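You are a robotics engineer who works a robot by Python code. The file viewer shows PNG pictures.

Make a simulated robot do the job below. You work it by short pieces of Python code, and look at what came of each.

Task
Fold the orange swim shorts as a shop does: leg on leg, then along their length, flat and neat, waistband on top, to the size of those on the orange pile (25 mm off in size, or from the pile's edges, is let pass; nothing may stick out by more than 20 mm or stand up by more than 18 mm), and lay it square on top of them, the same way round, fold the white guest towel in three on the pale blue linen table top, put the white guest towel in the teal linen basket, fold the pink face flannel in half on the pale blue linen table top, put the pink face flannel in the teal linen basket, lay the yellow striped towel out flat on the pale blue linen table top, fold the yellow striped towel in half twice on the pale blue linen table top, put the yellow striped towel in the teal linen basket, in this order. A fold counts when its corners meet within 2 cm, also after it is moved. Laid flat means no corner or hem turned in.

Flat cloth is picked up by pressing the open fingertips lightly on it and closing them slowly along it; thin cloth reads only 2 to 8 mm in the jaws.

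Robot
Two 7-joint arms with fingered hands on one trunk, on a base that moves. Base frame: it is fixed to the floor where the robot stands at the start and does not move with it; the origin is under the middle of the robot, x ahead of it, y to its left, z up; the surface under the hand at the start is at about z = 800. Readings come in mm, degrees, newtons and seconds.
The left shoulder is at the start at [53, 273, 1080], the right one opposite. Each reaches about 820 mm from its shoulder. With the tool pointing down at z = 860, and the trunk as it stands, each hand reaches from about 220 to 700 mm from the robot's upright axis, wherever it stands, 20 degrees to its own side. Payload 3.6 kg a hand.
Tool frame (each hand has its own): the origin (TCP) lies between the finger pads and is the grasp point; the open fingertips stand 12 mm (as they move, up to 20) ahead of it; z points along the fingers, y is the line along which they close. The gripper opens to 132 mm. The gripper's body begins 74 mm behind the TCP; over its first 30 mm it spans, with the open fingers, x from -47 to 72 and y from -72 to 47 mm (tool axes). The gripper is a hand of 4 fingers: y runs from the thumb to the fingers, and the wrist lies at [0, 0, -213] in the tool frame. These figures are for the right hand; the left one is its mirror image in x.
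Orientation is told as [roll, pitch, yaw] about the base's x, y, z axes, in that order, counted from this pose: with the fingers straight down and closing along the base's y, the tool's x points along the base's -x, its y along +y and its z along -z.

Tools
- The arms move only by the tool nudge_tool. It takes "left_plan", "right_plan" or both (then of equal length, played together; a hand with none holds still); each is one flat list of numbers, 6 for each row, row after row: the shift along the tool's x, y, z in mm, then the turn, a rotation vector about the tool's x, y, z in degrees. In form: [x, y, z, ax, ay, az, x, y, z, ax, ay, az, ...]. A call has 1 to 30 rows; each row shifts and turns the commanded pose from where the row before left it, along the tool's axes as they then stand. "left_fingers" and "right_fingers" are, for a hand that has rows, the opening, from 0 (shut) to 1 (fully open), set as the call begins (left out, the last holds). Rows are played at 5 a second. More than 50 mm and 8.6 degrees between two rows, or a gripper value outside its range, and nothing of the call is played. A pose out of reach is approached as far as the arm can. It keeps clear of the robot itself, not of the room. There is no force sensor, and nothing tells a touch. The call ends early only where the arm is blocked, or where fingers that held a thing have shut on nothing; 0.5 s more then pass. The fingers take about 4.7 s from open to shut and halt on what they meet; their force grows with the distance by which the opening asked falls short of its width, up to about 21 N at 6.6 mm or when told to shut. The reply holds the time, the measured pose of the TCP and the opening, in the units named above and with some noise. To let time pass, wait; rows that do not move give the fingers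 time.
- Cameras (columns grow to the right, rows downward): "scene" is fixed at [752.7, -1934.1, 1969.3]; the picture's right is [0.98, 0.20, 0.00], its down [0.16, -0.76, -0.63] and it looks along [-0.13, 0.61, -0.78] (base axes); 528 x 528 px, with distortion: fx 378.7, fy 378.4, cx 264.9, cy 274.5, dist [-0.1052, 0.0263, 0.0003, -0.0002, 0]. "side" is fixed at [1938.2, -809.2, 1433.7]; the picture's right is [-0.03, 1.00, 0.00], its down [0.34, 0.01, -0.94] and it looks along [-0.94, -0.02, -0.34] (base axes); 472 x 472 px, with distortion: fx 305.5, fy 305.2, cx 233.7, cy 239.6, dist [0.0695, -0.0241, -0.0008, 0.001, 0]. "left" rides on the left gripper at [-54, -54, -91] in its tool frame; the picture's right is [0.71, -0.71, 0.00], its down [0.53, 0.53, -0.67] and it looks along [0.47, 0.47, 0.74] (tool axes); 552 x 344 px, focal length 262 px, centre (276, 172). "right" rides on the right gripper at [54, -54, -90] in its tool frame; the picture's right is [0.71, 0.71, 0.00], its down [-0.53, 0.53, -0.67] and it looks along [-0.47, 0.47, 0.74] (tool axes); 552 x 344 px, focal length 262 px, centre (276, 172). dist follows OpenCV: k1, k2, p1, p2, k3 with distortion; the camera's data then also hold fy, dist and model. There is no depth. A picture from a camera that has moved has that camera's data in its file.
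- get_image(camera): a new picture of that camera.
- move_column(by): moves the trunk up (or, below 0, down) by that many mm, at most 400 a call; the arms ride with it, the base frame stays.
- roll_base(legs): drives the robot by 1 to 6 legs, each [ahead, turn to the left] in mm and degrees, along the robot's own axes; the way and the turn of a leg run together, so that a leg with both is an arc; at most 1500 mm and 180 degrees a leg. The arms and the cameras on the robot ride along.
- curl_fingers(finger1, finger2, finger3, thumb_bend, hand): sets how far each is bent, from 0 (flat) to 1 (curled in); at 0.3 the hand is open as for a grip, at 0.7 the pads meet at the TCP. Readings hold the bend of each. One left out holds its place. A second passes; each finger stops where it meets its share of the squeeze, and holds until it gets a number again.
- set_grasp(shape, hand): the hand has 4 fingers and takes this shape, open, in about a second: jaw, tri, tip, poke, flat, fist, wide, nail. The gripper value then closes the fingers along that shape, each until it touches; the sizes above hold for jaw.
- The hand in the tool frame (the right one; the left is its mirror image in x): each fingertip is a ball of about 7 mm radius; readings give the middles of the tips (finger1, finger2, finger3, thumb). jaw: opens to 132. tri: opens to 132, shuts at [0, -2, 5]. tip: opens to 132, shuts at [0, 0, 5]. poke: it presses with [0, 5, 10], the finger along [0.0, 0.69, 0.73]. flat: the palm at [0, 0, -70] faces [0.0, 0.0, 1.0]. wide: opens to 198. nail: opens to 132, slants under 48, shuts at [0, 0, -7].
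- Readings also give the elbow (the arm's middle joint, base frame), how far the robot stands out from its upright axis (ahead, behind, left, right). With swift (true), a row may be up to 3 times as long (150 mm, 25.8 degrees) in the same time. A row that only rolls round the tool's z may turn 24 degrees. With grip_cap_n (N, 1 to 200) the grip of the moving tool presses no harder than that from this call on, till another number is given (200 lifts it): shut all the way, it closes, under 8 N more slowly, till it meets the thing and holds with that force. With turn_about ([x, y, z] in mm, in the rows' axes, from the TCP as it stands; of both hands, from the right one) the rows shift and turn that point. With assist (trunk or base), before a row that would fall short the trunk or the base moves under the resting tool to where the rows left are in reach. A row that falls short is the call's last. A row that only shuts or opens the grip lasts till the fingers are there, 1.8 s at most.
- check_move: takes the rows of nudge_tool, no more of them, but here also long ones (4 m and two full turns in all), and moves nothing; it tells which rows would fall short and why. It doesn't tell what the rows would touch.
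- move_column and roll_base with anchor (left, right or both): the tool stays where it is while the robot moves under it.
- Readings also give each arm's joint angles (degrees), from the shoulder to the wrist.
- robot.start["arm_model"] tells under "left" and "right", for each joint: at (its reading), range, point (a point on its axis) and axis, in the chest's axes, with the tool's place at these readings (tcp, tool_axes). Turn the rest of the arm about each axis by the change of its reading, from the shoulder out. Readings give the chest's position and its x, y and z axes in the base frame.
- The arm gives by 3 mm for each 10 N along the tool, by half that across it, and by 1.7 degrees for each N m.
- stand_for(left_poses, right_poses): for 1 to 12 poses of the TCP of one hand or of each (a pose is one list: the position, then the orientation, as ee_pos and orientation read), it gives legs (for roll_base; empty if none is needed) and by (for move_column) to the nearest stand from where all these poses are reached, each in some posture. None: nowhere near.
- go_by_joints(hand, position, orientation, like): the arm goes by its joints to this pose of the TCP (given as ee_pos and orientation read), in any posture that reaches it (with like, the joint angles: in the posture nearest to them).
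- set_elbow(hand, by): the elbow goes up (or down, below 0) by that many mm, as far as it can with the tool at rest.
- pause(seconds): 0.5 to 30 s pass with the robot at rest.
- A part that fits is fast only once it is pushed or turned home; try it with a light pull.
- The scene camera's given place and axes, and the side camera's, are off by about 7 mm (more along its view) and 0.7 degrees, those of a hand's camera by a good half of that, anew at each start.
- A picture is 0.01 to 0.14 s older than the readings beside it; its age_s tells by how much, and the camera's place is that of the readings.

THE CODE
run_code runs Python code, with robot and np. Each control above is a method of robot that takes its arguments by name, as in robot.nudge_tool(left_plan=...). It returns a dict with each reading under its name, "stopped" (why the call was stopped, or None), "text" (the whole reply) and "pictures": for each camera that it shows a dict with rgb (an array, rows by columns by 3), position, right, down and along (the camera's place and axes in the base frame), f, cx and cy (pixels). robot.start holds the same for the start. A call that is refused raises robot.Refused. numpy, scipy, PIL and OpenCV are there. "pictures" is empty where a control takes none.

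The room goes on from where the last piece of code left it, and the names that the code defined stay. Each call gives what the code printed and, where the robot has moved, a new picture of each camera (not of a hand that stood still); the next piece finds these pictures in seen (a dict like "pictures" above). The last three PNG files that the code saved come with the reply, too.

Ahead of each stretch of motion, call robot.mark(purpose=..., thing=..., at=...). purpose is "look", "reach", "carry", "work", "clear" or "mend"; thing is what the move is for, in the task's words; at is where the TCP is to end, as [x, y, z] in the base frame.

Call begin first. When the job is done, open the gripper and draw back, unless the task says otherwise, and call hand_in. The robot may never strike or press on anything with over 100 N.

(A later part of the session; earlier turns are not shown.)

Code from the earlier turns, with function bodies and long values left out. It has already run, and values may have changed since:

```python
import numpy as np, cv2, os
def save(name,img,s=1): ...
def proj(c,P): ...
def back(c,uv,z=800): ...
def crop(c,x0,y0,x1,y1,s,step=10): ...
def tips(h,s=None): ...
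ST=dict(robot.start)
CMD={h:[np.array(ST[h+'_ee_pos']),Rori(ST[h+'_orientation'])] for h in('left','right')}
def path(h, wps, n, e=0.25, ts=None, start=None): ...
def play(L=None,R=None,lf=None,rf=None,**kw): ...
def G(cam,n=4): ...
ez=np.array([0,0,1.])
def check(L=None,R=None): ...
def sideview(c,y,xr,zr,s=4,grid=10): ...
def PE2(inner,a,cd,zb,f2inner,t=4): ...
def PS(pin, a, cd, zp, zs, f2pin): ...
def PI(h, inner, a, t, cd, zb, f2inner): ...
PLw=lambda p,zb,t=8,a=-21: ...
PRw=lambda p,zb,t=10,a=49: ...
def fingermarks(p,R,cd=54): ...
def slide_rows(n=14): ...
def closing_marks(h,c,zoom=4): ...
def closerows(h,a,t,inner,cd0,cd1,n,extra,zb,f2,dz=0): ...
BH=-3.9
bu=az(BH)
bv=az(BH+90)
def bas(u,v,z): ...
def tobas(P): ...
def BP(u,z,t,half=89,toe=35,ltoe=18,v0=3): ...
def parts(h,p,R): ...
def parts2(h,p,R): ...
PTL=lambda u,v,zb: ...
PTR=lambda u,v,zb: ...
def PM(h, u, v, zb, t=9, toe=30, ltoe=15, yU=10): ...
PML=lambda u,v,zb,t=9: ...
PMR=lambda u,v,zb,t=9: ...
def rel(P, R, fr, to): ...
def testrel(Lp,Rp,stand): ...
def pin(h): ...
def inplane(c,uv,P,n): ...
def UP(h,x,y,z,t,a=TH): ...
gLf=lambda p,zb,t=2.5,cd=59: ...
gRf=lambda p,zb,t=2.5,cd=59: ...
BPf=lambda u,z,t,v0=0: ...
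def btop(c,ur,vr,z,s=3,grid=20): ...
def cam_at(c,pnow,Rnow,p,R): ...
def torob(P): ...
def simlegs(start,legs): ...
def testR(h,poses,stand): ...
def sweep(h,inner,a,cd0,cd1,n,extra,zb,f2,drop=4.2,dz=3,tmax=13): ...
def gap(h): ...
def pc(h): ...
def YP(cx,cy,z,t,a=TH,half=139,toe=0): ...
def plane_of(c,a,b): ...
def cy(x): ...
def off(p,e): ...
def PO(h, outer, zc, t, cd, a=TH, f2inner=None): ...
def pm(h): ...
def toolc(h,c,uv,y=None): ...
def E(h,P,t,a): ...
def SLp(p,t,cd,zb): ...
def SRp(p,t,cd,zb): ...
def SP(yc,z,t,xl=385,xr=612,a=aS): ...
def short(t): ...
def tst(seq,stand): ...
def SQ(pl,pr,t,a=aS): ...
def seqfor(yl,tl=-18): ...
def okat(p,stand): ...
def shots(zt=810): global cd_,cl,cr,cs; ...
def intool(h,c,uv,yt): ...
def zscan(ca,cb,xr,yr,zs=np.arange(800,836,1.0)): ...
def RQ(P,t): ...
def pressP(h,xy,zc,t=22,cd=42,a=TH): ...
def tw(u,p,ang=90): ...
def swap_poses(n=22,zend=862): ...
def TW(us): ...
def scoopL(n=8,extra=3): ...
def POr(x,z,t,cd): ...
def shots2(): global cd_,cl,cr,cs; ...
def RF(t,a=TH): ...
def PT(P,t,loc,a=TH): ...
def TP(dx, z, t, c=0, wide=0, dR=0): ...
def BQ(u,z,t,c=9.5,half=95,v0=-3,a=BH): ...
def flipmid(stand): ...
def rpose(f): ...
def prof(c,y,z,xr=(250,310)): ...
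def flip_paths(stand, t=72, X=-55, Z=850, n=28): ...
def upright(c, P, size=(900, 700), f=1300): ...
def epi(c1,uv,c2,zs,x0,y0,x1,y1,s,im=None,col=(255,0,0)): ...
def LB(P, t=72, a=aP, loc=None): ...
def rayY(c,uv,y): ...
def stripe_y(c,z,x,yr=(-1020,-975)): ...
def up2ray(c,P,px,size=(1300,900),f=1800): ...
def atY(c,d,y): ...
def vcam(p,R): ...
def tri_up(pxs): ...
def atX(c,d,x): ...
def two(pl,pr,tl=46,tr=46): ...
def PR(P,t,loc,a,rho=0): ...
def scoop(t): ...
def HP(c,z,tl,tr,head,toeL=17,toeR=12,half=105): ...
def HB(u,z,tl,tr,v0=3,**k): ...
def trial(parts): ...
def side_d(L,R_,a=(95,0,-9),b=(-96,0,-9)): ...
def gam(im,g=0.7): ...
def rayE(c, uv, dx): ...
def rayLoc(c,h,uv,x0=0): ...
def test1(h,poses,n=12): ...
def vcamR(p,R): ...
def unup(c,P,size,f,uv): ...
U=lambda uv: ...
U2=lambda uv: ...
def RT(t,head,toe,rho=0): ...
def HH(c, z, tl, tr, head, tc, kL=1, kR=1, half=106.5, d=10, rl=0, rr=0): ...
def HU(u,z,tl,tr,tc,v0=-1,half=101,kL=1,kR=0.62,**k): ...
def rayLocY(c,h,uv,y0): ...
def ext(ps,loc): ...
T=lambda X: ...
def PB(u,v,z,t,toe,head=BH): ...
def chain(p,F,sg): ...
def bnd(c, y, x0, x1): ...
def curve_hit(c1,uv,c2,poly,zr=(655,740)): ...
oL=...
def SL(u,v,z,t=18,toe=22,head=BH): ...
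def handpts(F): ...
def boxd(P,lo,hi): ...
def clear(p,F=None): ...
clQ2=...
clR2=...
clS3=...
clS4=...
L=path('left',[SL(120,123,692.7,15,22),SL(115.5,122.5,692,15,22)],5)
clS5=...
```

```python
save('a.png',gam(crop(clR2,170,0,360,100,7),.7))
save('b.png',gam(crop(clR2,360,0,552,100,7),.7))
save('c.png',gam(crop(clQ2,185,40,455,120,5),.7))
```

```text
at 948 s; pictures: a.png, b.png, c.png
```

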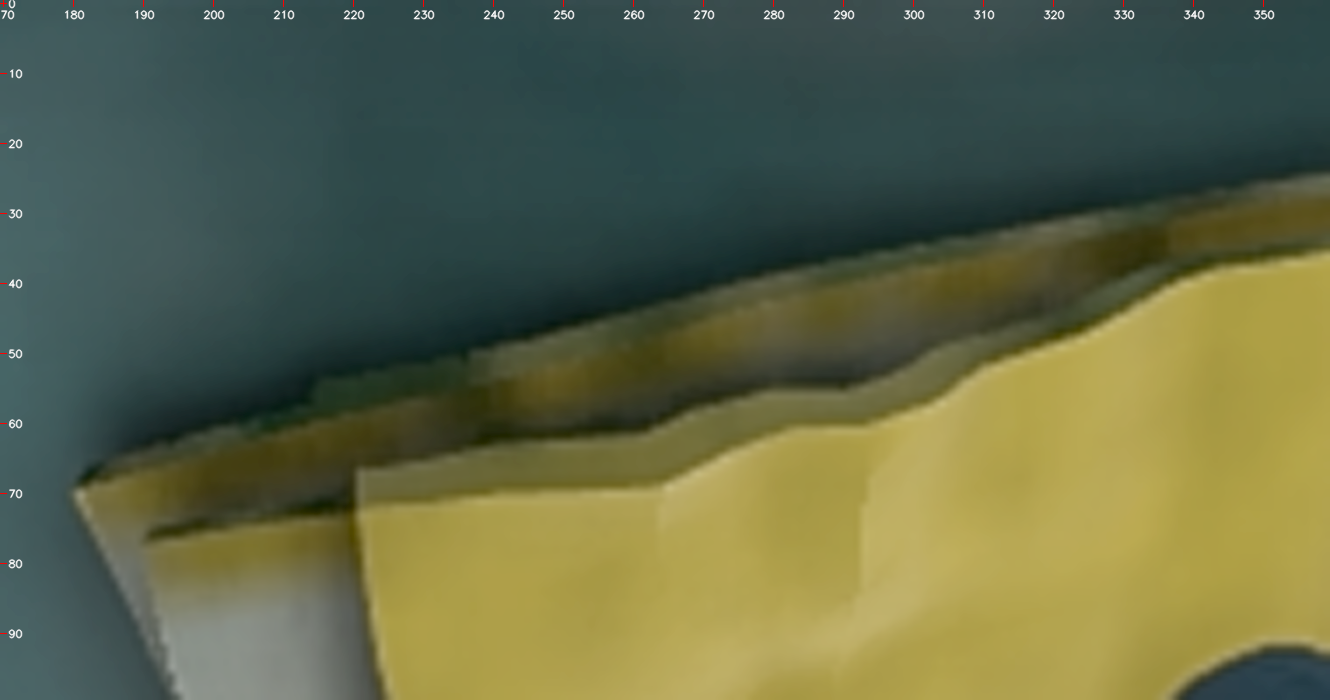

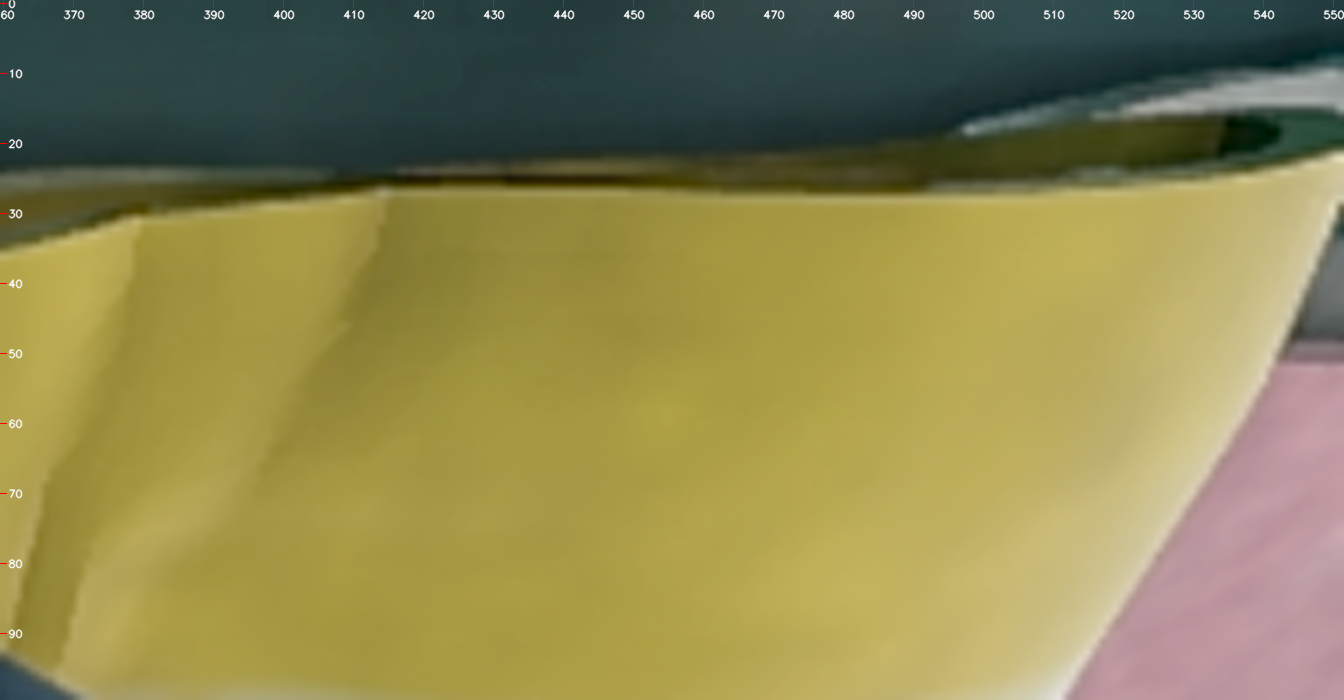

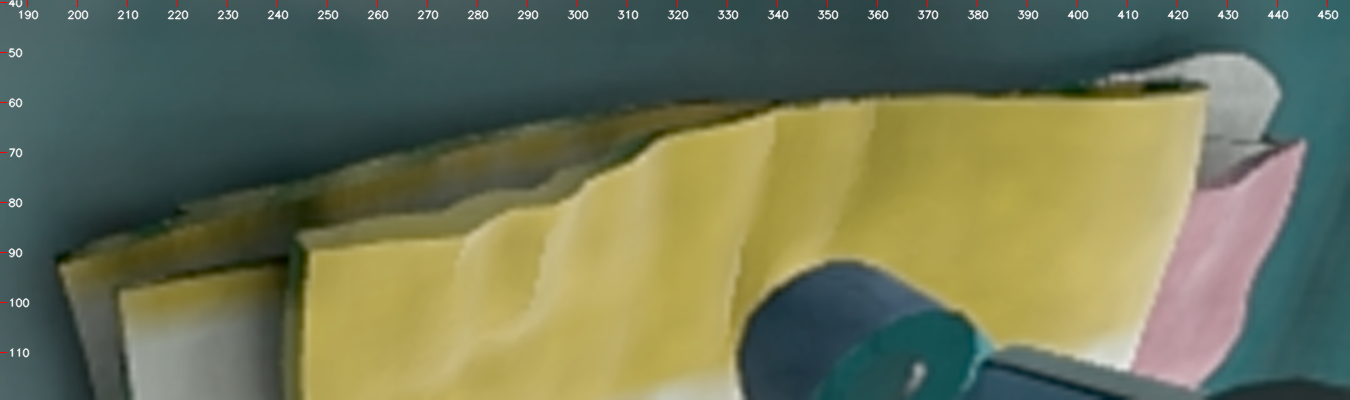

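```python
print(BH)
for nm in ('v1','v2'):
    p=globals()[nm];print(nm,T(p[0]),T(p[0]+p[1]@oL),np.round(np.array([bu,bv,ez])@p[1],2).tolist())
CN={'L1':(104,134.5,667),'L2':(85.7,129.7,673),'L3':(90,127.8,679),'L4':(104,136.3,686)}
TIPL=(np.array([tips('left',ST)[i]-CMD['left'][0] for i in range(4)])@CMD['left'][1]);print(np.round(TIPL,1))
for dh in (0,-15,-30,-45,-60):
  for t in (0,15,25):
    for toe in (15,22,30):
        p=SL(80,123,672,t,toe,BH+dh);c=vcam(*p)
        print(dh,t,toe,clear(p),{k:np.round(proj(c,bas(*X))).astype(int).tolist() for k,X in CN.items() if k in('L2','L4')},[np.round(tobas(p[0]+p[1]@TIPL[i])).astype(int).tolist() for i in (1,3)])
```

```text
-3.9
v1 [95.1, 111.6, 740.6] [43.3, 161.9, 710.7] [[0.68, -0.46, 0.57], [-0.64, -0.75, 0.17], [0.35, -0.49, -0.8]]
v2 [123.3, 101.8, 726.5] [70.9, 157.4, 710.2] [[0.68, -0.7, 0.24], [-0.72, -0.7, -0.0], [0.17, -0.17, -0.97]]
[[-77.9  -0.2   2.8]
 [  0.1  28.6   5.7]
 [ 97.3  -2.4 -10.8]
 [ -0.5 -39.4   4.7]]
0 0 15 {'near': 20.1, 'left': 32.8, 'right': 135.3, 'table': 56.8, 'pack': -8.9, 'floor': 1.0} {'L2': [91, 13], 'L4': [74, -53]} [[52, 47, 690], [120, 48, 690]]
0 0 22 {'near': 20.1, 'left': 20.1, 'right': 143.7, 'table': 44.1, 'pack': 0.2, 'floor': 1.0} {'L2': [91, 15], 'L4': [82, -44]} [[52, 49, 699], [120, 50, 699]]
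0 0 30 {'near': 20.1, 'left': 6.0, 'right': 156.1, 'table': 30.0, 'pack': 2.8, 'floor': 1.0} {'L2': [91, 17], 'L4': [92, -33]} [[52, 54, 709], [120, 55, 709]]
0 15 15 {'near': 6.6, 'left': 33.4, 'right': 135.3, 'table': 56.8, 'pack': 0.6, 'floor': 1.0} {'L2': [92, 11], 'L4': [86, -73]} [[48, 47, 682], [114, 48, 700]]
0 15 22 {'near': 4.7, 'left': 20.7, 'right': 143.7, 'table': 44.1, 'pack': 3.0, 'floor': 1.0} {'L2': [91, 12], 'L4': [89, -67]} [[46, 49, 690], [112, 50, 709]]
0 15 30 {'near': 2.8, 'left': 6.1, 'right': 156.1, 'table': 30.0, 'pack': 3.0, 'floor': 1.0} {'L2': [91, 14], 'L4': [95, -60]} [[43, 54, 700], [109, 55, 718]]
0 25 15 {'near': -12.5, 'left': 34.1, 'right': 135.3, 'table': 56.8, 'pack': 3.0, 'floor': 1.0} {'L2': [93, 10], 'L4': [92, -81]} [[47, 47, 676], [109, 48, 706]]
0 25 22 {'near': -11.9, 'left': 21.4, 'right': 143.7, 'table': 44.1, 'pack': 3.0, 'floor': 1.0} {'L2': [92, 11], 'L4': [93, -78]} [[43, 49, 684], [105, 50, 714]]
0 25 30 {'near': -11.2, 'left': 6.9, 'right': 156.1, 'table': 30.0, 'pack': 3.0, 'floor': 1.0} {'L2': [91, 12], 'L4': [94, -73]} [[39, 54, 693], [101, 55, 723]]
-15 0 15 {'near': 4.9, 'left': 48.2, 'right': 140.5, 'table': 72.2, 'pack': -8.9, 'floor': 1.0} {'L2': [84, 15], 'L4': [34, -59]} [[33, 57, 690], [99, 40, 690]]
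-15 0 22 {'near': 6.9, 'left': 35.9, 'right': 148.6, 'table': 59.9, 'pack': 0.2, 'floor': 1.0} {'L2': [83, 17], 'L4': [41, -48]} [[34, 59, 699], [100, 42, 699]]
-15 0 30 {'near': 9.4, 'left': 22.3, 'right': 160.6, 'table': 46.3, 'pack': 2.3, 'floor': 1.0} {'L2': [84, 20], 'L4': [52, -35]} [[35, 64, 709], [101, 47, 709]]
-15 15 15 {'near': -8.0, 'left': 41.2, 'right': 144.5, 'table': 64.7, 'pack': 0.6, 'floor': 1.0} {'L2': [85, 14], 'L4': [47, -78]} [[30, 58, 682], [93, 41, 700]]
-15 15 22 {'near': -7.9, 'left': 29.0, 'right': 153.9, 'table': 52.5, 'pack': 3.0, 'floor': 1.0} {'L2': [84, 15], 'L4': [50, -71]} [[28, 61, 690], [92, 45, 709]]
-15 15 30 {'near': -7.3, 'left': 15.3, 'right': 167.3, 'table': 38.5, 'pack': 3.0, 'floor': 1.0} {'L2': [84, 17], 'L4': [56, -61]} [[27, 66, 700], [90, 50, 718]]
-15 25 15 {'near': -20.6, 'left': 36.6, 'right': 147.0, 'table': 59.3, 'pack': 3.0, 'floor': 1.0} {'L2': [85, 13], 'L4': [54, -87]} [[29, 58, 676], [88, 43, 706]]
-15 25 22 {'near': -16.0, 'left': 24.5, 'right': 157.2, 'table': 46.8, 'pack': 3.0, 'floor': 1.0} {'L2': [84, 14], 'L4': [55, -82]} [[26, 61, 684], [85, 46, 714]]
-15 25 30 {'near': -11.5, 'left': 10.8, 'right': 171.5, 'table': 26.7, 'pack': 3.0, 'floor': 1.0} {'L2': [84, 16], 'L4': [58, -75]} [[23, 67, 693], [82, 52, 723]]
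-30 0 15 {'near': -9.0, 'left': 49.0, 'right': 156.7, 'table': 81.6, 'pack': 3.0, 'floor': 1.0} {'L2': [78, 20], 'L4': [-1, -53]} [[18, 71, 690], [77, 38, 690]]
-30 0 22 {'near': -6.2, 'left': 47.1, 'right': 163.9, 'table': 67.7, 'pack': 2.6, 'floor': 1.0} {'L2': [78, 22], 'L4': [5, -41]} [[19, 73, 699], [78, 40, 699]]
-30 0 30 {'near': 0.0, 'left': 33.7, 'right': 174.7, 'table': 51.2, 'pack': 1.7, 'floor': 1.0} {'L2': [78, 24], 'L4': [16, -26]} [[21, 77, 709], [81, 44, 709]]
-30 15 15 {'near': -9.0, 'left': 42.8, 'right': 164.3, 'table': 62.9, 'pack': 3.0, 'floor': 1.0} {'L2': [79, 18], 'L4': [11, -72]} [[14, 73, 682], [72, 41, 700]]
-30 15 22 {'near': -9.0, 'left': 29.9, 'right': 174.1, 'table': 47.4, 'pack': 3.0, 'floor': 1.0} {'L2': [78, 20], 'L4': [14, -62]} [[14, 76, 690], [71, 44, 709]]
-30 15 30 {'near': -9.0, 'left': 15.5, 'right': 187.6, 'table': 29.9, 'pack': 3.0, 'floor': 1.0} {'L2': [79, 23], 'L4': [21, -50]} [[14, 81, 700], [71, 49, 718]]
-30 25 15 {'near': -24.2, 'left': 30.5, 'right': 169.5, 'table': 46.0, 'pack': 3.0, 'floor': 1.0} {'L2': [79, 18], 'L4': [18, -82]} [[13, 73, 676], [67, 43, 706]]
-30 25 22 {'near': -16.8, 'left': 16.6, 'right': 181.1, 'table': 31.1, 'pack': 3.0, 'floor': 1.0} {'L2': [79, 20], 'L4': [19, -74]} [[11, 78, 684], [65, 48, 714]]
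-30 25 30 {'near': -9.0, 'left': 1.4, 'right': 196.4, 'table': 13.6, 'pack': 3.0, 'floor': 1.0} {'L2': [79, 22], 'L4': [23, -64]} [[10, 84, 693], [64, 54, 723]]
-45 0 15 {'near': -9.0, 'left': 49.0, 'right': 184.1, 'table': 74.6, 'pack': 3.0, 'floor': 1.0} {'L2': [75, 25], 'L4': [-26, -36]} [[6, 89, 690], [55, 41, 690]]
-45 0 22 {'near': -9.0, 'left': 43.8, 'right': 189.4, 'table': 63.3, 'pack': 2.5, 'floor': 1.0} {'L2': [75, 27], 'L4': [-21, -23]} [[8, 91, 699], [57, 43, 699]]
-45 0 30 {'near': -9.0, 'left': 32.5, 'right': 197.6, 'table': 50.1, 'pack': 1.3, 'floor': 1.0} {'L2': [75, 30], 'L4': [-10, -8]} [[11, 94, 709], [60, 47, 709]]
-45 15 15 {'near': -9.0, 'left': 29.2, 'right': 196.4, 'table': 49.0, 'pack': 3.0, 'floor': 1.0} {'L2': [75, 25], 'L4': [-18, -54]} [[4, 91, 682], [51, 46, 700]]
-45 15 22 {'near': -9.0, 'left': 19.1, 'right': 205.4, 'table': 36.8, 'pack': 3.0, 'floor': 1.0} {'L2': [75, 27], 'L4': [-14, -43]} [[4, 95, 690], [51, 49, 709]]
-45 15 30 {'near': -9.0, 'left': 8.0, 'right': 217.3, 'table': 23.0, 'pack': 3.0, 'floor': 1.0} {'L2': [76, 30], 'L4': [-6, -28]} [[5, 100, 700], [52, 54, 718]]
-45 25 15 {'near': -24.5, 'left': 12.2, 'right': 204.3, 'table': 28.7, 'pack': 3.0, 'floor': 1.0} {'L2': [75, 24], 'L4': [-12, -64]} [[3, 92, 676], [47, 49, 706]]
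-45 25 22 {'near': -14.5, 'left': 1.2, 'right': 216.0, 'table': 15.8, 'pack': 3.0, 'floor': 1.0} {'L2': [75, 27], 'L4': [-9, -55]} [[2, 97, 684], [46, 54, 714]]
-45 25 30 {'near': -9.0, 'left': -9.9, 'right': 230.4, 'table': 1.9, 'pack': 3.0, 'floor': 1.0} {'L2': [76, 29], 'L4': [-4, -42]} [[2, 103, 693], [46, 60, 723]]
-60 0 15 {'near': -9.0, 'left': 37.5, 'right': 221.8, 'table': 64.3, 'pack': 3.0, 'floor': 1.0} {'L2': [74, 32], 'L4': [-38, -11]} [[0, 109, 690], [35, 51, 690]]
-60 0 22 {'near': -9.0, 'left': 33.6, 'right': 224.9, 'table': 57.5, 'pack': 2.4, 'floor': 1.0} {'L2': [74, 34], 'L4': [-33, 1]} [[2, 111, 699], [37, 52, 699]]
-60 0 30 {'near': -3.9, 'left': 26.8, 'right': 229.3, 'table': 48.3, 'pack': 0.8, 'floor': 1.0} {'L2': [75, 37], 'L4': [-24, 16]} [[6, 113, 709], [41, 54, 709]]
-60 15 15 {'near': -9.0, 'left': 15.3, 'right': 234.8, 'table': 35.3, 'pack': 3.0, 'floor': 1.0} {'L2': [74, 33], 'L4': [-34, -26]} [[-2, 112, 682], [32, 56, 700]]
-60 15 22 {'near': -9.0, 'left': 8.9, 'right': 238.2, 'table': 26.3, 'pack': 3.0, 'floor': 1.0} {'L2': [74, 35], 'L4': [-30, -14]} [[-1, 116, 690], [33, 59, 709]]
-60 15 30 {'near': -7.4, 'left': 2.0, 'right': 242.6, 'table': 16.5, 'pack': 2.5, 'floor': 1.0} {'L2': [75, 37], 'L4': [-20, 1]} [[2, 120, 700], [36, 64, 718]]
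-60 25 15 {'near': -21.7, 'left': -5.2, 'right': 239.3, 'table': 11.2, 'pack': 3.0, 'floor': 1.0} {'L2': [74, 32], 'L4': [-31, -37]} [[-2, 113, 676], [29, 61, 706]]
-60 25 22 {'near': -9.0, 'left': -11.9, 'right': 244.0, 'table': 2.8, 'pack': 3.0, 'floor': 1.0} {'L2': [74, 35], 'L4': [-27, -25]} [[-2, 118, 684], [29, 65, 714]]
-60 25 30 {'near': -9.0, 'left': -17.3, 'right': 249.9, 'table': -5.7, 'pack': 3.0, 'floor': 1.0} {'L2': [76, 37], 'L4': [-18, -10]} [[0, 124, 693], [31, 71, 723]]
at 948 s; pictures: none, as the robot has not moved
```

```python
for dh in (10,20,30,45):
  for t in (5,15,22):
    for toe in (18,24,30):
        p=SL(78,123,672.5,t,toe,BH+dh);c=vcam(*p)
        print(dh,t,toe,clear(p),{k:np.round(proj(c,bas(*X))).astype(int).tolist() for k,X in CN.items() if k in('L2','L4')},[np.round(tobas(p[0]+p[1]@TIPL[i])).astype(int).tolist() for i in (1,3)])
```

```text
10 5 18 {'near': 24.5, 'left': 19.0, 'right': 140.4, 'table': 42.9, 'pack': -1.1, 'floor': 1.5} {'L2': [101, 7], 'L4': [112, -56]} [[62, 44, 691], [128, 56, 698]]
10 5 24 {'near': 22.8, 'left': 8.3, 'right': 147.9, 'table': 32.3, 'pack': 5.0, 'floor': 1.5} {'L2': [101, 8], 'L4': [118, -50]} [[61, 46, 699], [127, 59, 706]]
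10 5 30 {'near': 21.0, 'left': -2.2, 'right': 157.1, 'table': 21.8, 'pack': 5.0, 'floor': 1.5} {'L2': [101, 9], 'L4': [123, -44]} [[59, 50, 707], [126, 62, 713]]
10 15 18 {'near': 15.5, 'left': 23.2, 'right': 138.3, 'table': 46.4, 'pack': 4.9, 'floor': 1.5} {'L2': [102, 5], 'L4': [118, -69]} [[59, 43, 686], [123, 55, 704]]
10 15 24 {'near': 12.8, 'left': 12.3, 'right': 145.4, 'table': 35.6, 'pack': 5.0, 'floor': 1.5} {'L2': [101, 5], 'L4': [120, -65]} [[56, 46, 693], [121, 58, 712]]
10 15 30 {'near': 10.1, 'left': 1.4, 'right': 154.1, 'table': 25.1, 'pack': 5.0, 'floor': 1.5} {'L2': [100, 6], 'L4': [123, -61]} [[54, 49, 701], [118, 61, 719]]
10 22 18 {'near': -0.3, 'left': 26.2, 'right': 137.0, 'table': 48.8, 'pack': 5.0, 'floor': 1.5} {'L2': [102, 4], 'L4': [120, -75]} [[58, 43, 682], [119, 55, 708]]
10 22 24 {'near': -2.0, 'left': 15.4, 'right': 143.7, 'table': 38.1, 'pack': 5.0, 'floor': 1.5} {'L2': [100, 4], 'L4': [121, -73]} [[54, 45, 689], [116, 57, 715]]
10 22 30 {'near': -3.6, 'left': 4.4, 'right': 152.1, 'table': 27.5, 'pack': 5.0, 'floor': 1.5} {'L2': [99, 5], 'L4': [122, -71]} [[51, 48, 696], [113, 60, 722]]
20 5 18 {'near': 37.4, 'left': 11.2, 'right': 147.0, 'table': 35.2, 'pack': -1.1, 'floor': 1.5} {'L2': [108, 8], 'L4': [137, -41]} [[76, 42, 691], [139, 66, 698]]
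20 5 24 {'near': 34.6, 'left': 1.0, 'right': 153.9, 'table': 25.0, 'pack': 5.0, 'floor': 1.5} {'L2': [108, 9], 'L4': [142, -37]} [[74, 44, 699], [138, 68, 706]]
20 5 30 {'near': 31.6, 'left': -9.0, 'right': 162.5, 'table': 15.0, 'pack': 5.0, 'floor': 1.5} {'L2': [108, 10], 'L4': [147, -32]} [[72, 47, 707], [136, 72, 713]]
20 15 18 {'near': 23.2, 'left': 18.9, 'right': 143.0, 'table': 41.9, 'pack': 4.9, 'floor': 1.5} {'L2': [109, 6], 'L4': [142, -54]} [[73, 41, 686], [134, 64, 704]]
20 15 24 {'near': 19.2, 'left': 8.4, 'right': 149.0, 'table': 31.6, 'pack': 5.0, 'floor': 1.5} {'L2': [108, 7], 'L4': [144, -52]} [[70, 43, 693], [132, 66, 712]]
20 15 30 {'near': 15.3, 'left': -2.2, 'right': 156.6, 'table': 21.4, 'pack': 5.0, 'floor': 1.5} {'L2': [107, 7], 'L4': [146, -49]} [[67, 46, 701], [129, 69, 719]]
20 22 18 {'near': 7.6, 'left': 24.3, 'right': 140.3, 'table': 46.8, 'pack': 5.0, 'floor': 1.5} {'L2': [109, 6], 'L4': [143, -61]} [[72, 41, 682], [131, 63, 708]]
20 22 24 {'near': 3.4, 'left': 13.8, 'right': 145.6, 'table': 36.4, 'pack': 5.0, 'floor': 1.5} {'L2': [107, 6], 'L4': [144, -60]} [[68, 42, 689], [127, 65, 715]]
20 22 30 {'near': -0.5, 'left': 3.1, 'right': 152.7, 'table': 26.1, 'pack': 5.0, 'floor': 1.5} {'L2': [106, 6], 'L4': [145, -58]} [[64, 44, 696], [123, 67, 722]]
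30 5 18 {'near': 50.1, 'left': 4.4, 'right': 158.3, 'table': 28.4, 'pack': -5.5, 'floor': 1.5} {'L2': [115, 11], 'L4': [159, -25]} [[90, 43, 691], [148, 78, 698]]
30 5 24 {'near': 44.6, 'left': -5.1, 'right': 164.4, 'table': 18.9, 'pack': 1.4, 'floor': 1.5} {'L2': [115, 11], 'L4': [163, -22]} [[88, 45, 699], [146, 80, 706]]
30 5 30 {'near': 39.0, 'left': -14.3, 'right': 172.0, 'table': 9.7, 'pack': 5.0, 'floor': 1.5} {'L2': [115, 12], 'L4': [167, -19]} [[86, 48, 707], [144, 82, 713]]
30 15 18 {'near': 31.2, 'left': 15.2, 'right': 152.5, 'table': 38.2, 'pack': -3.3, 'floor': 1.5} {'L2': [116, 9], 'L4': [162, -38]} [[87, 42, 686], [144, 75, 704]]
30 15 24 {'near': 25.0, 'left': 5.5, 'right': 157.2, 'table': 28.6, 'pack': 0.3, 'floor': 1.5} {'L2': [115, 9], 'L4': [164, -36]} [[84, 43, 693], [141, 76, 712]]
30 15 30 {'near': 18.8, 'left': -4.5, 'right': 163.5, 'table': 19.0, 'pack': 5.0, 'floor': 1.5} {'L2': [114, 9], 'L4': [166, -35]} [[81, 45, 701], [137, 79, 719]]
30 22 18 {'near': 16.7, 'left': 22.8, 'right': 148.6, 'table': 45.3, 'pack': -2.2, 'floor': 1.5} {'L2': [116, 8], 'L4': [163, -44]} [[86, 41, 682], [140, 73, 708]]
30 22 24 {'near': 10.1, 'left': 13.0, 'right': 152.3, 'table': 35.6, 'pack': 1.7, 'floor': 1.5} {'L2': [114, 8], 'L4': [164, -44]} [[82, 42, 689], [136, 74, 715]]
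30 22 30 {'near': 3.9, 'left': 2.9, 'right': 157.7, 'table': 25.9, 'pack': 5.0, 'floor': 1.5} {'L2': [113, 7], 'L4': [164, -44]} [[78, 43, 696], [132, 76, 722]]
45 5 18 {'near': 60.8, 'left': -3.8, 'right': 183.2, 'table': 20.2, 'pack': -7.7, 'floor': 1.5} {'L2': [125, 17], 'L4': [183, 2]} [[110, 49, 691], [157, 97, 698]]
45 5 24 {'near': 51.9, 'left': -11.6, 'right': 187.8, 'table': 12.4, 'pack': -0.0, 'floor': 1.5} {'L2': [125, 17], 'L4': [187, 3]} [[108, 50, 699], [155, 99, 706]]
45 5 30 {'near': 42.8, 'left': -18.0, 'right': 193.6, 'table': 4.8, 'pack': 5.0, 'floor': 1.5} {'L2': [125, 16], 'L4': [190, 4]} [[105, 52, 707], [152, 101, 713]]
45 15 18 {'near': 43.9, 'left': 11.2, 'right': 175.0, 'table': 34.1, 'pack': -9.0, 'floor': 1.5} {'L2': [125, 15], 'L4': [186, -10]} [[108, 47, 686], [154, 94, 704]]
45 15 24 {'near': 34.7, 'left': 3.1, 'right': 177.6, 'table': 26.1, 'pack': -5.9, 'floor': 1.5} {'L2': [124, 14], 'L4': [187, -10]} [[105, 47, 693], [151, 94, 712]]
45 15 30 {'near': 25.6, 'left': -5.5, 'right': 181.5, 'table': 18.1, 'pack': 1.2, 'floor': 1.5} {'L2': [124, 14], 'L4': [189, -11]} [[101, 48, 701], [147, 95, 719]]
45 22 18 {'near': 31.9, 'left': 21.7, 'right': 169.5, 'table': 44.2, 'pack': -9.0, 'floor': 1.5} {'L2': [125, 14], 'L4': [186, -17]} [[107, 46, 682], [151, 91, 708]]
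45 22 24 {'near': 22.2, 'left': 13.4, 'right': 170.7, 'table': 36.0, 'pack': -9.0, 'floor': 1.5} {'L2': [124, 13], 'L4': [187, -18]} [[103, 46, 689], [147, 91, 715]]
45 22 30 {'near': 12.9, 'left': 4.7, 'right': 173.3, 'table': 27.8, 'pack': -3.5, 'floor': 1.5} {'L2': [123, 12], 'L4': [187, -19]} [[99, 46, 696], [143, 91, 722]]
at 948 s; pictures: none, as the robot has not moved
```

```python
robot.mark(purpose='work',thing='yellow striped towel',at=list(map(float,SL(111.5,122,689.5,15,22)[0])))
L=path('left',[SL(115.5,122.5,689.8,15,22),SL(111.5,122,689.5,15,22)],5)
if check(L):
    play(L)
    print([T(x) for x in tips('left',ST)]);print({k:v for k,v in ST.items() if 'left' in k and ('bend' in k or 'curl' in k)})
    clS6=G('left')
    save('b.png',np.hstack([crop(clS5,20,0,200,150,4),crop(clS6,20,0,200,150,4)]))
    for nm,px,z in [('L4',(43.5,40.3),685),('L2',(53,83.5),673),('L3',(62,84.5),679)]:
        X=back(clS5,[px],z);print(nm,T(X),np.round(proj(clS6,X),1))
```

```text
left n 5 max step 1.8 0.0
every row is in reach
[[111.9, 121.8, 690.2], [77.3, 48.3, 708.3], [93.9, -35.6, 766.3], [142.8, 49.4, 726.6]]
{'left_bend': [0.25, 0.56, 0.05, 0.5]}
L4 [104.2, 136.2, 685.0] [44.3 29.5]
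L2 [85.1, 129.4, 673.0] [53.9 76.2]
L3 [89.0, 127.4, 679.0] [63.3 76.9]
at 950 s; pictures: scene, left, side, b.png
```

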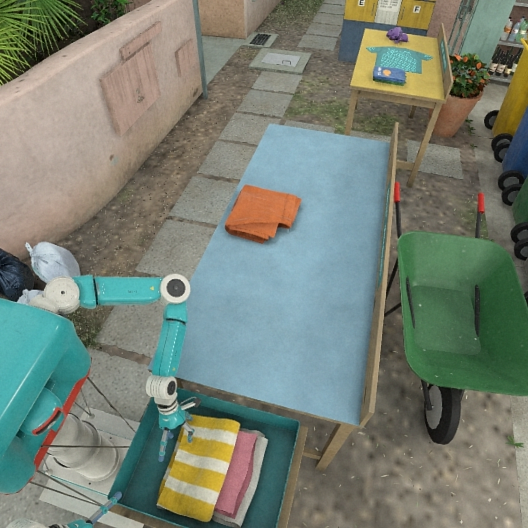

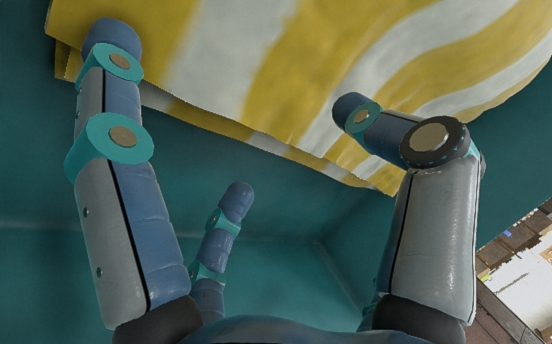

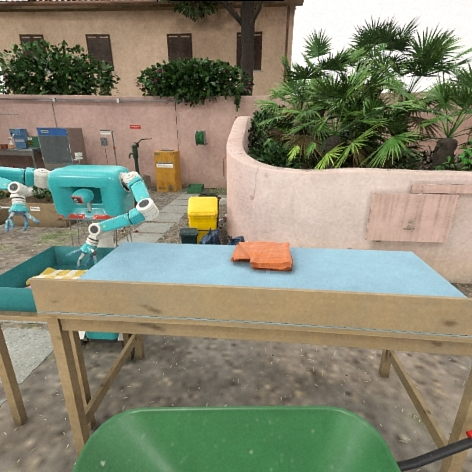

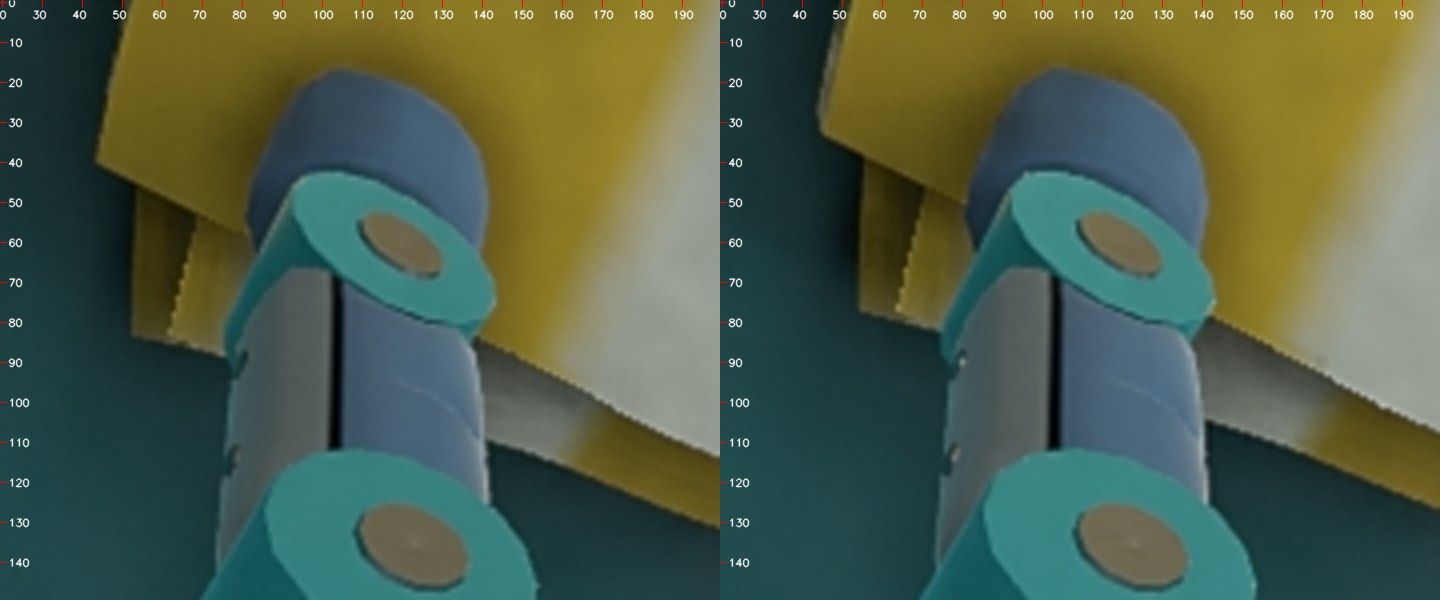

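```python
robot.mark(purpose='work',thing='yellow striped towel',at=list(map(float,SL(107,121.5,689.2,15,22)[0])))
L=path('left',[SL(107,121.5,689.2,15,22)],4)
if check(L):
    play(L)
    print([T(x) for x in tips('left',ST)])
    clS7=G('left')
    save('b.png',np.hstack([crop(clS6,20,0,200,150,4),crop(clS7,20,0,200,150,4)]))
    for nm,px,z in [('L4',(45.5,33.3),685),('L2',(55,77.3),673),('L3',(64,77.7),679)]:
        X=back(clS6,[px],z);print(nm,T(X),np.round(proj(clS7,X),1))
```

```text
left n 4 max step 1.3 0.0
every row is in reach
[[108.2, 121.4, 689.7], [73.6, 48.0, 707.8], [90.3, -36.0, 765.8], [139.2, 49.0, 726.1]]
L4 [103.3, 135.7, 685.0] [48.8 22.1]
L2 [84.9, 129.0, 673.0] [57.8 68.9]
L3 [88.9, 127.2, 679.0] [67.1 69. ]
at 951 s; pictures: scene, left, side, b.png
```

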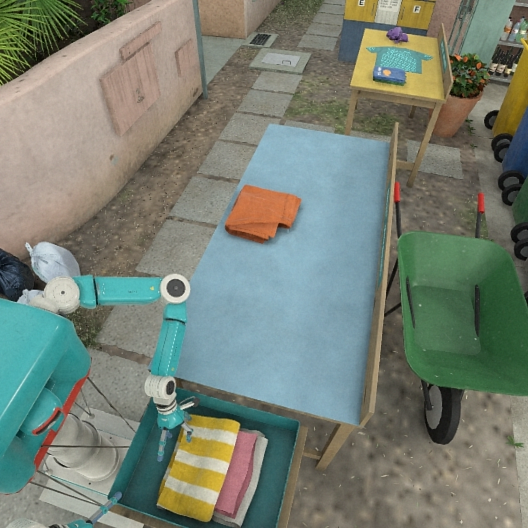

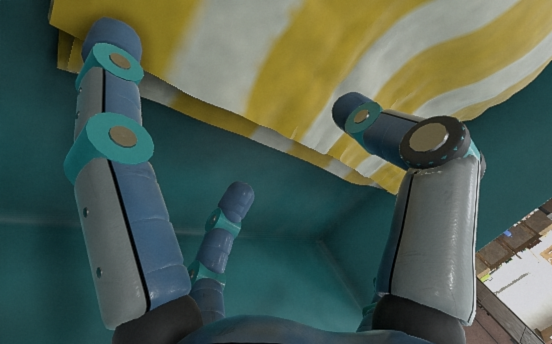

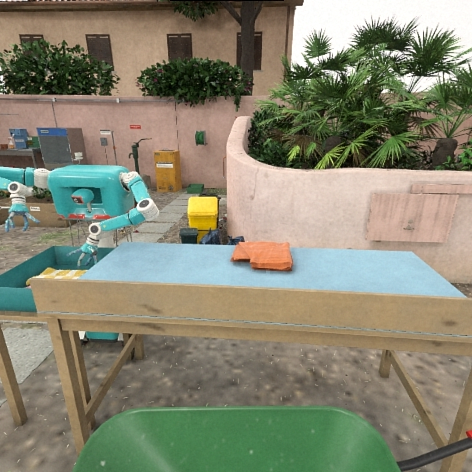

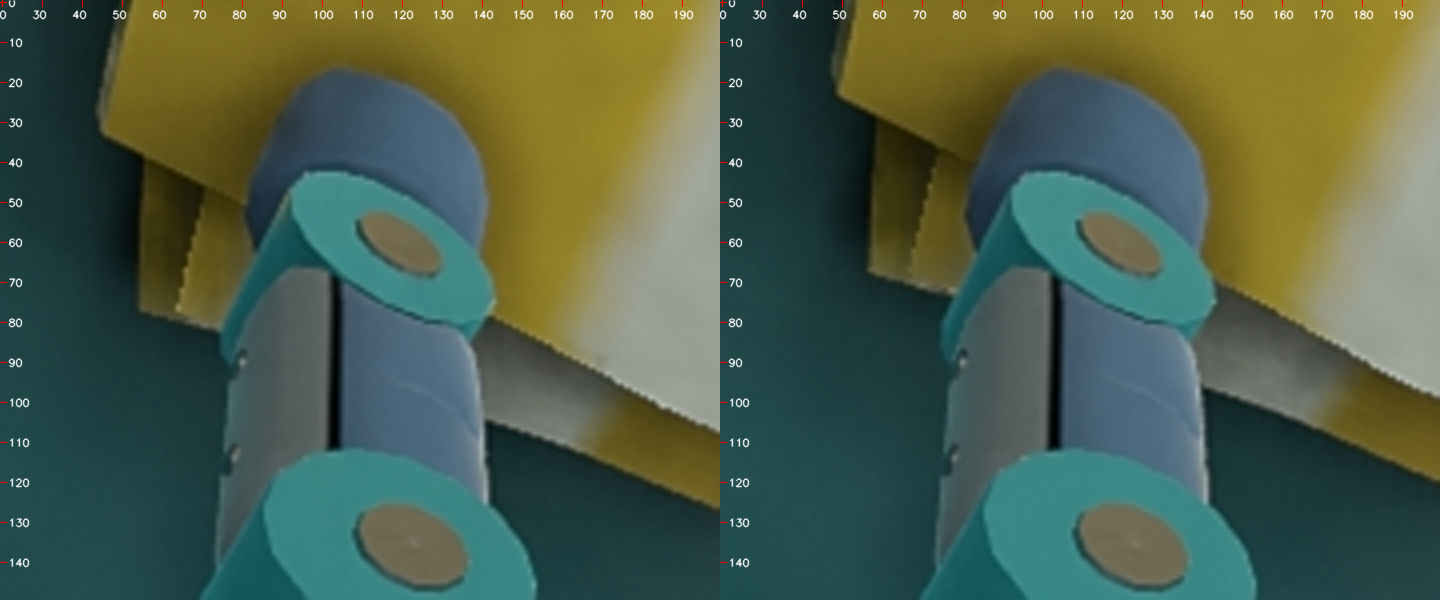

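```python
robot.mark(purpose='reach',thing='yellow striped towel',at=list(map(float,SL(73,124,674,13,22,BH+4)[0])))
L=path('left',[SL(106,121.5,698,15,22),SL(86,123,698,14,22,BH+2),SL(73,124,686,13,22,BH+4),SL(73,124,674,13,22,BH+4)],11)
for p in L[::2]:print(T(p[0]+p[1]@oL),clear(p))
print(clear(SL(90,124,673,13,22,BH+4)))
if check(L):
    play(L)
    print([T(x) for x in tips('left',ST)])
    clT1=G('left')
    save('a.png',gam(clT1['rgb'],.8),2)
    for nm,X in [('L4',(103,135.5,685)),('L2',(85.3,129.2,673)),('L3',(89,127.2,679))]:
        print(nm,np.round(proj(clT1,bas(*X)),1))
```

```text
[106.9, 121.5, 692.5] {'near': 31.6, 'left': 30.0, 'right': 142.2, 'table': 46.2, 'pack': -6.5, 'floor': 21.5}
[103.3, 121.7, 698.0] {'near': 28.6, 'left': 32.9, 'right': 142.2, 'table': 46.8, 'pack': -1.0, 'floor': 27.0}
[88.2, 122.8, 698.0] {'near': 15.5, 'left': 31.2, 'right': 143.1, 'table': 44.9, 'pack': -0.1, 'floor': 27.0}
[76.6, 123.8, 692.2] {'near': 6.0, 'left': 26.0, 'right': 143.8, 'table': 42.0, 'pack': 6.6, 'floor': 21.2}
[73.0, 124.0, 681.3] {'near': 3.7, 'left': 19.8, 'right': 144.0, 'table': 40.8, 'pack': 10.0, 'floor': 10.3}
[73.0, 124.0, 674.0] {'near': 3.7, 'left': 17.6, 'right': 144.0, 'table': 40.8, 'pack': 10.0, 'floor': 3.0}
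{'near': 20.7, 'left': 17.4, 'right': 144.0, 'table': 40.8, 'pack': -7.0, 'floor': 2.0}
left n 11 max step 6.9 0.8
every row is in reach
[[73.3, 124.1, 674.4], [43.9, 48.6, 693.7], [67.7, -33.9, 751.1], [109.9, 53.8, 709.9]]
L4 [117.5 -79. ]
L2 [108.3  -5.1]
L3 [122.9  -5.5]
at 954 s; pictures: scene, left, side, a.png
```

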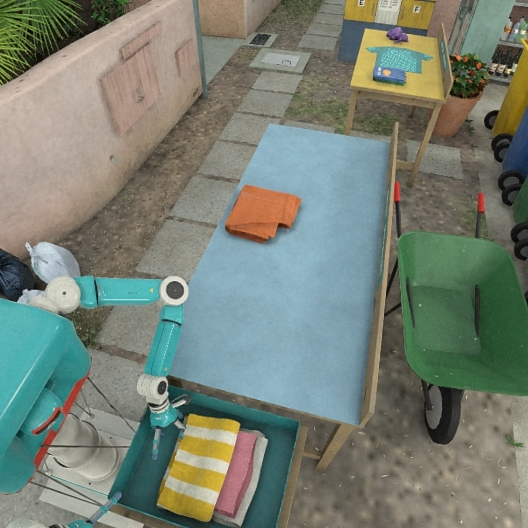

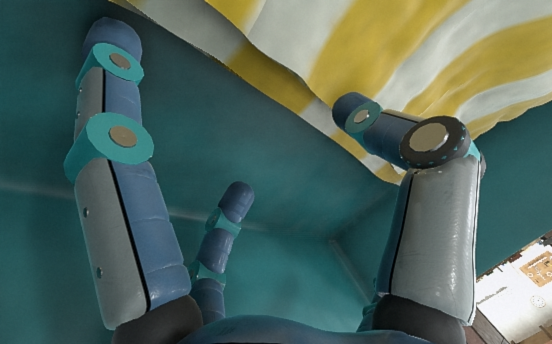

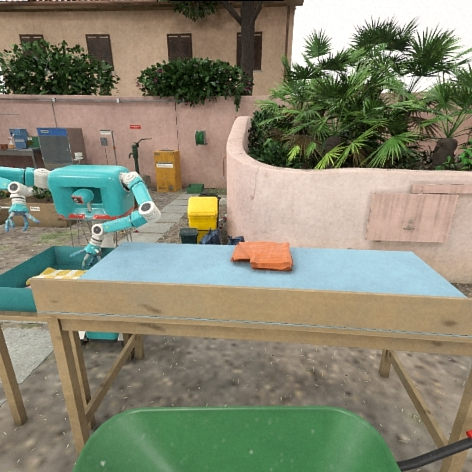

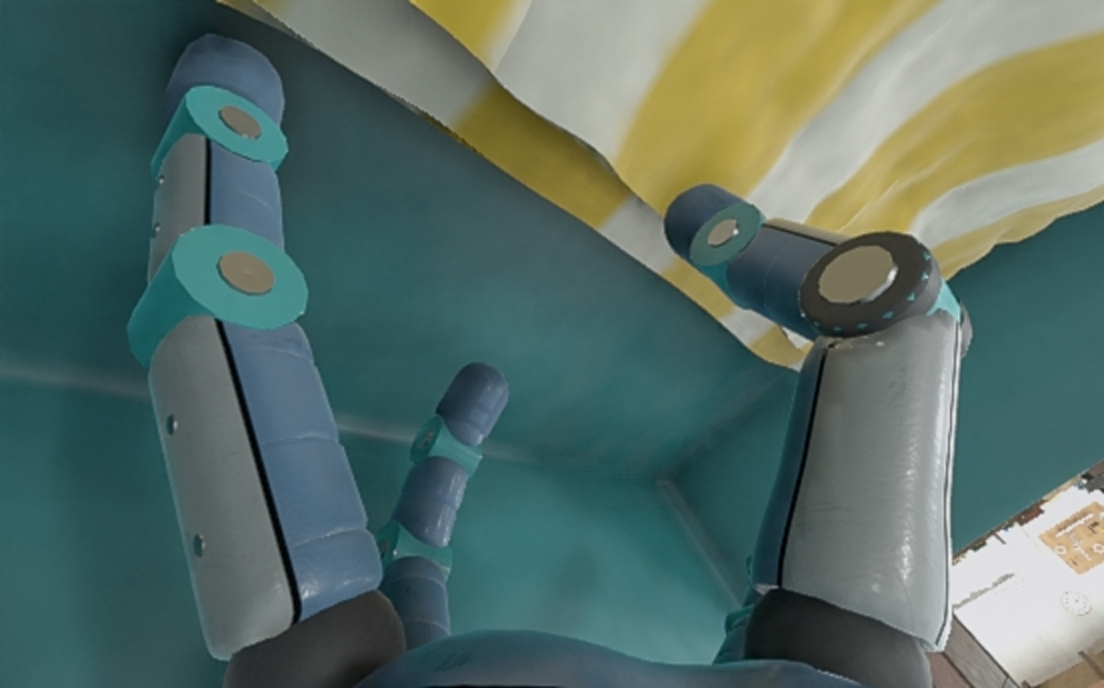

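```python
robot.mark(purpose='work',thing='yellow striped towel',at=list(map(float,SL(85,123,672,13,22,BH+4)[0])))
L=path('left',[SL(76,123.5,672,13,22,BH+4),SL(85,123,672,13,22,BH+4)],6)
if check(L):
    play(L)
    print([T(x) for x in tips('left',ST)])
    clT2=G('left')
    save('a.png',gam(clT2['rgb'],.8),2)
    save('b.png',gam(np.vstack([crop(clT1,50,0,350,110,4),crop(clT2,50,0,350,110,4)]),.8))
    for nm,X in [('L4',(103,135.5,685)),('L2',(85.3,129.2,673)),('L3',(89,127.2,679))]:
        print(nm,np.round(proj(clT2,bas(*X)),1))
```

```text
left n 6 max step 2.6 0.0
every row is in reach
[[85.7, 123.3, 671.4], [56.3, 47.9, 690.7], [80.1, -34.7, 748.1], [122.2, 53.0, 706.8]]
L4 [ 89.6 -32.7]
L2 [86.6 30.1]
L3 [100.   31.2]
at 956 s; pictures: scene, left, side, a.png, b.png
```

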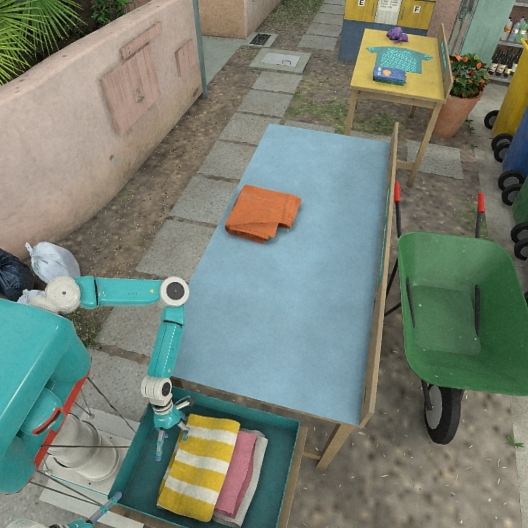

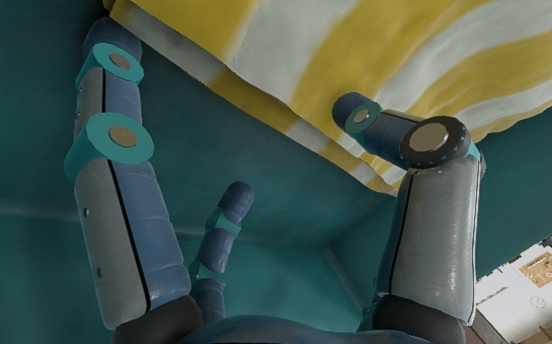

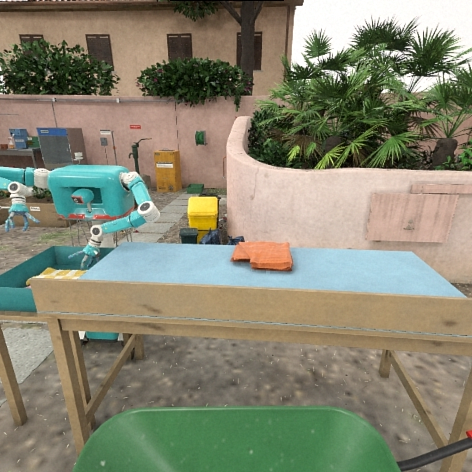

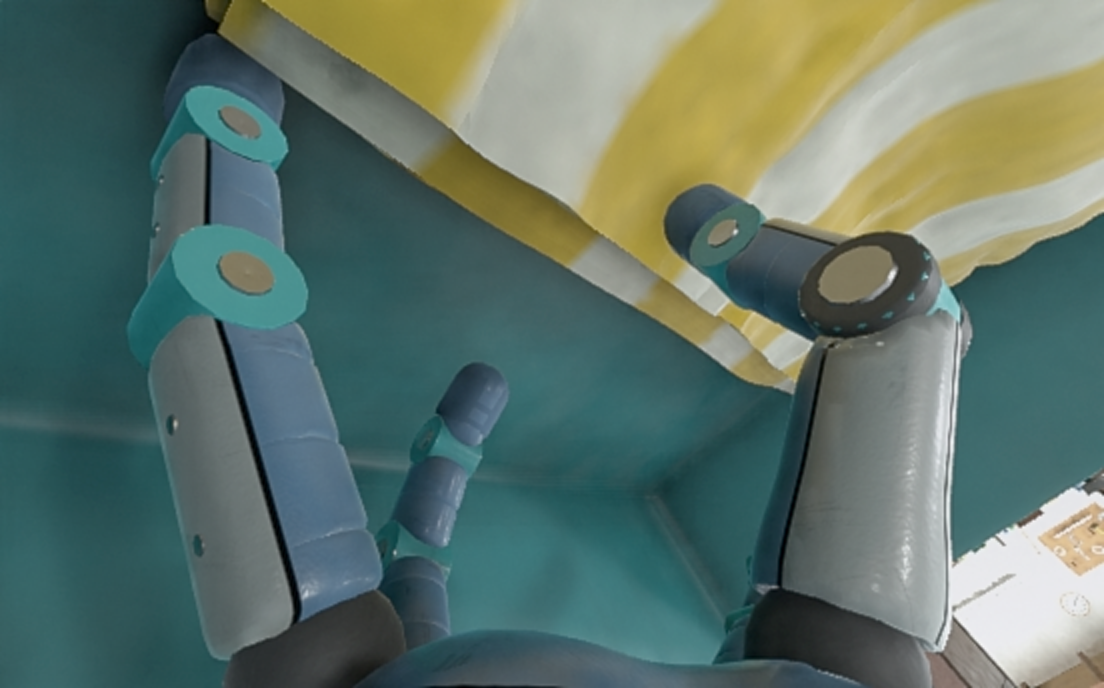

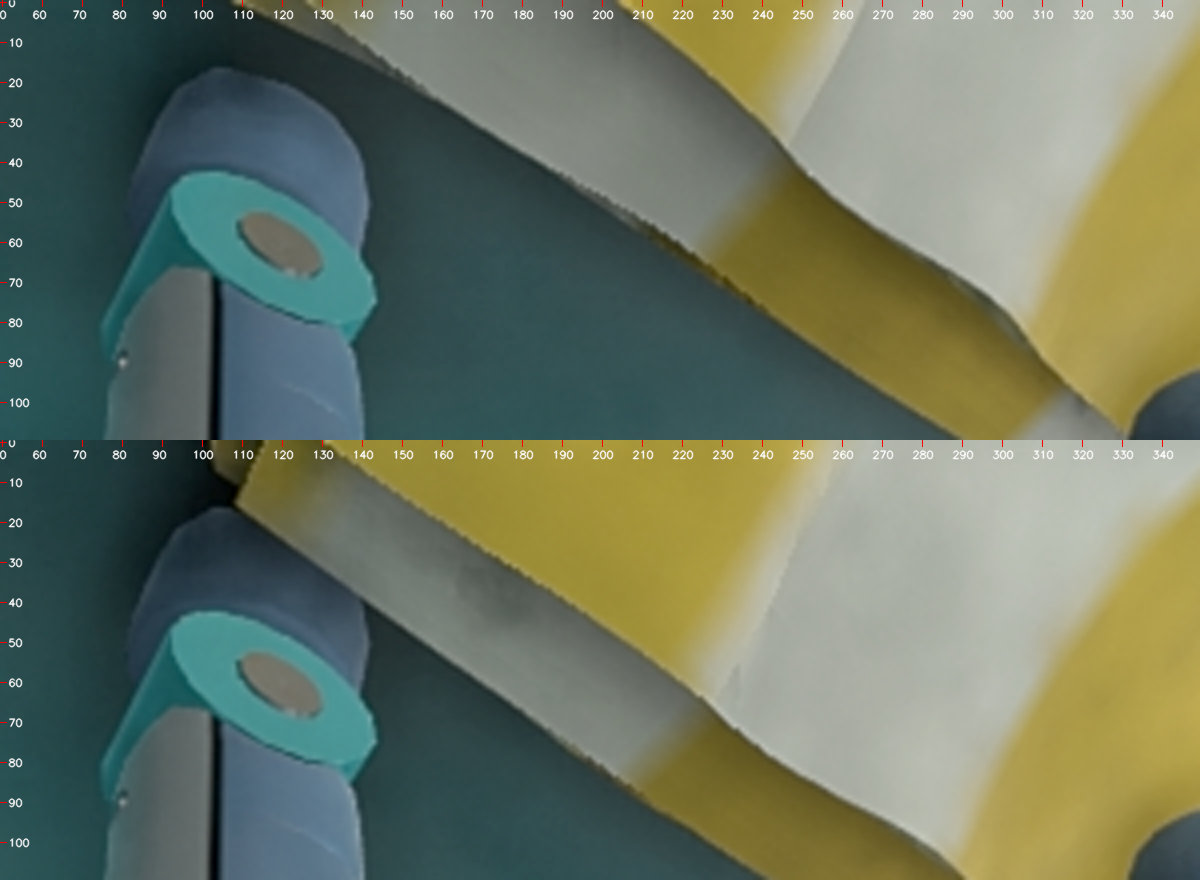

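```python
for nm,a,b,z in [('L4 stripe1',(246,38),(225,64),690),('L4 stripe2',(306,86),(290,107),692),('L3 stripe',(224,65),(208,85),679),('L4 edge',(205,0),(131,0),688)]:
    print(nm,T(back(clT1,[a],z)),T(back(clT2,[b],z)))
print('L2',T(back(clT2,[(103,7)],673)),'L3',T(back(clT2,[(108,15.5)],679)),T(back(clT2,[(108,15.5)],683)))
save('a.png',np.hstack([btop(c,(60,160),(20,160),688,5,10) for c in (clT1,clT2)]))
```

```text
L4 stripe1 [103.9, 95.5, 690.0] [105.3, 96.5, 690.0]
L4 stripe2 [106.5, 62.7, 692.0] [108.1, 63.2, 692.0]
L3 stripe [90.7, 90.2, 679.0] [93.3, 91.0, 679.0]
L4 edge [103.7, 111.6, 688.0] [103.2, 126.1, 688.0]
L2 [94.0, 128.5, 673.0] L3 [94.2, 127.4, 679.0] [95.2, 127.9, 683.0]
at 956 s; pictures: a.png
```

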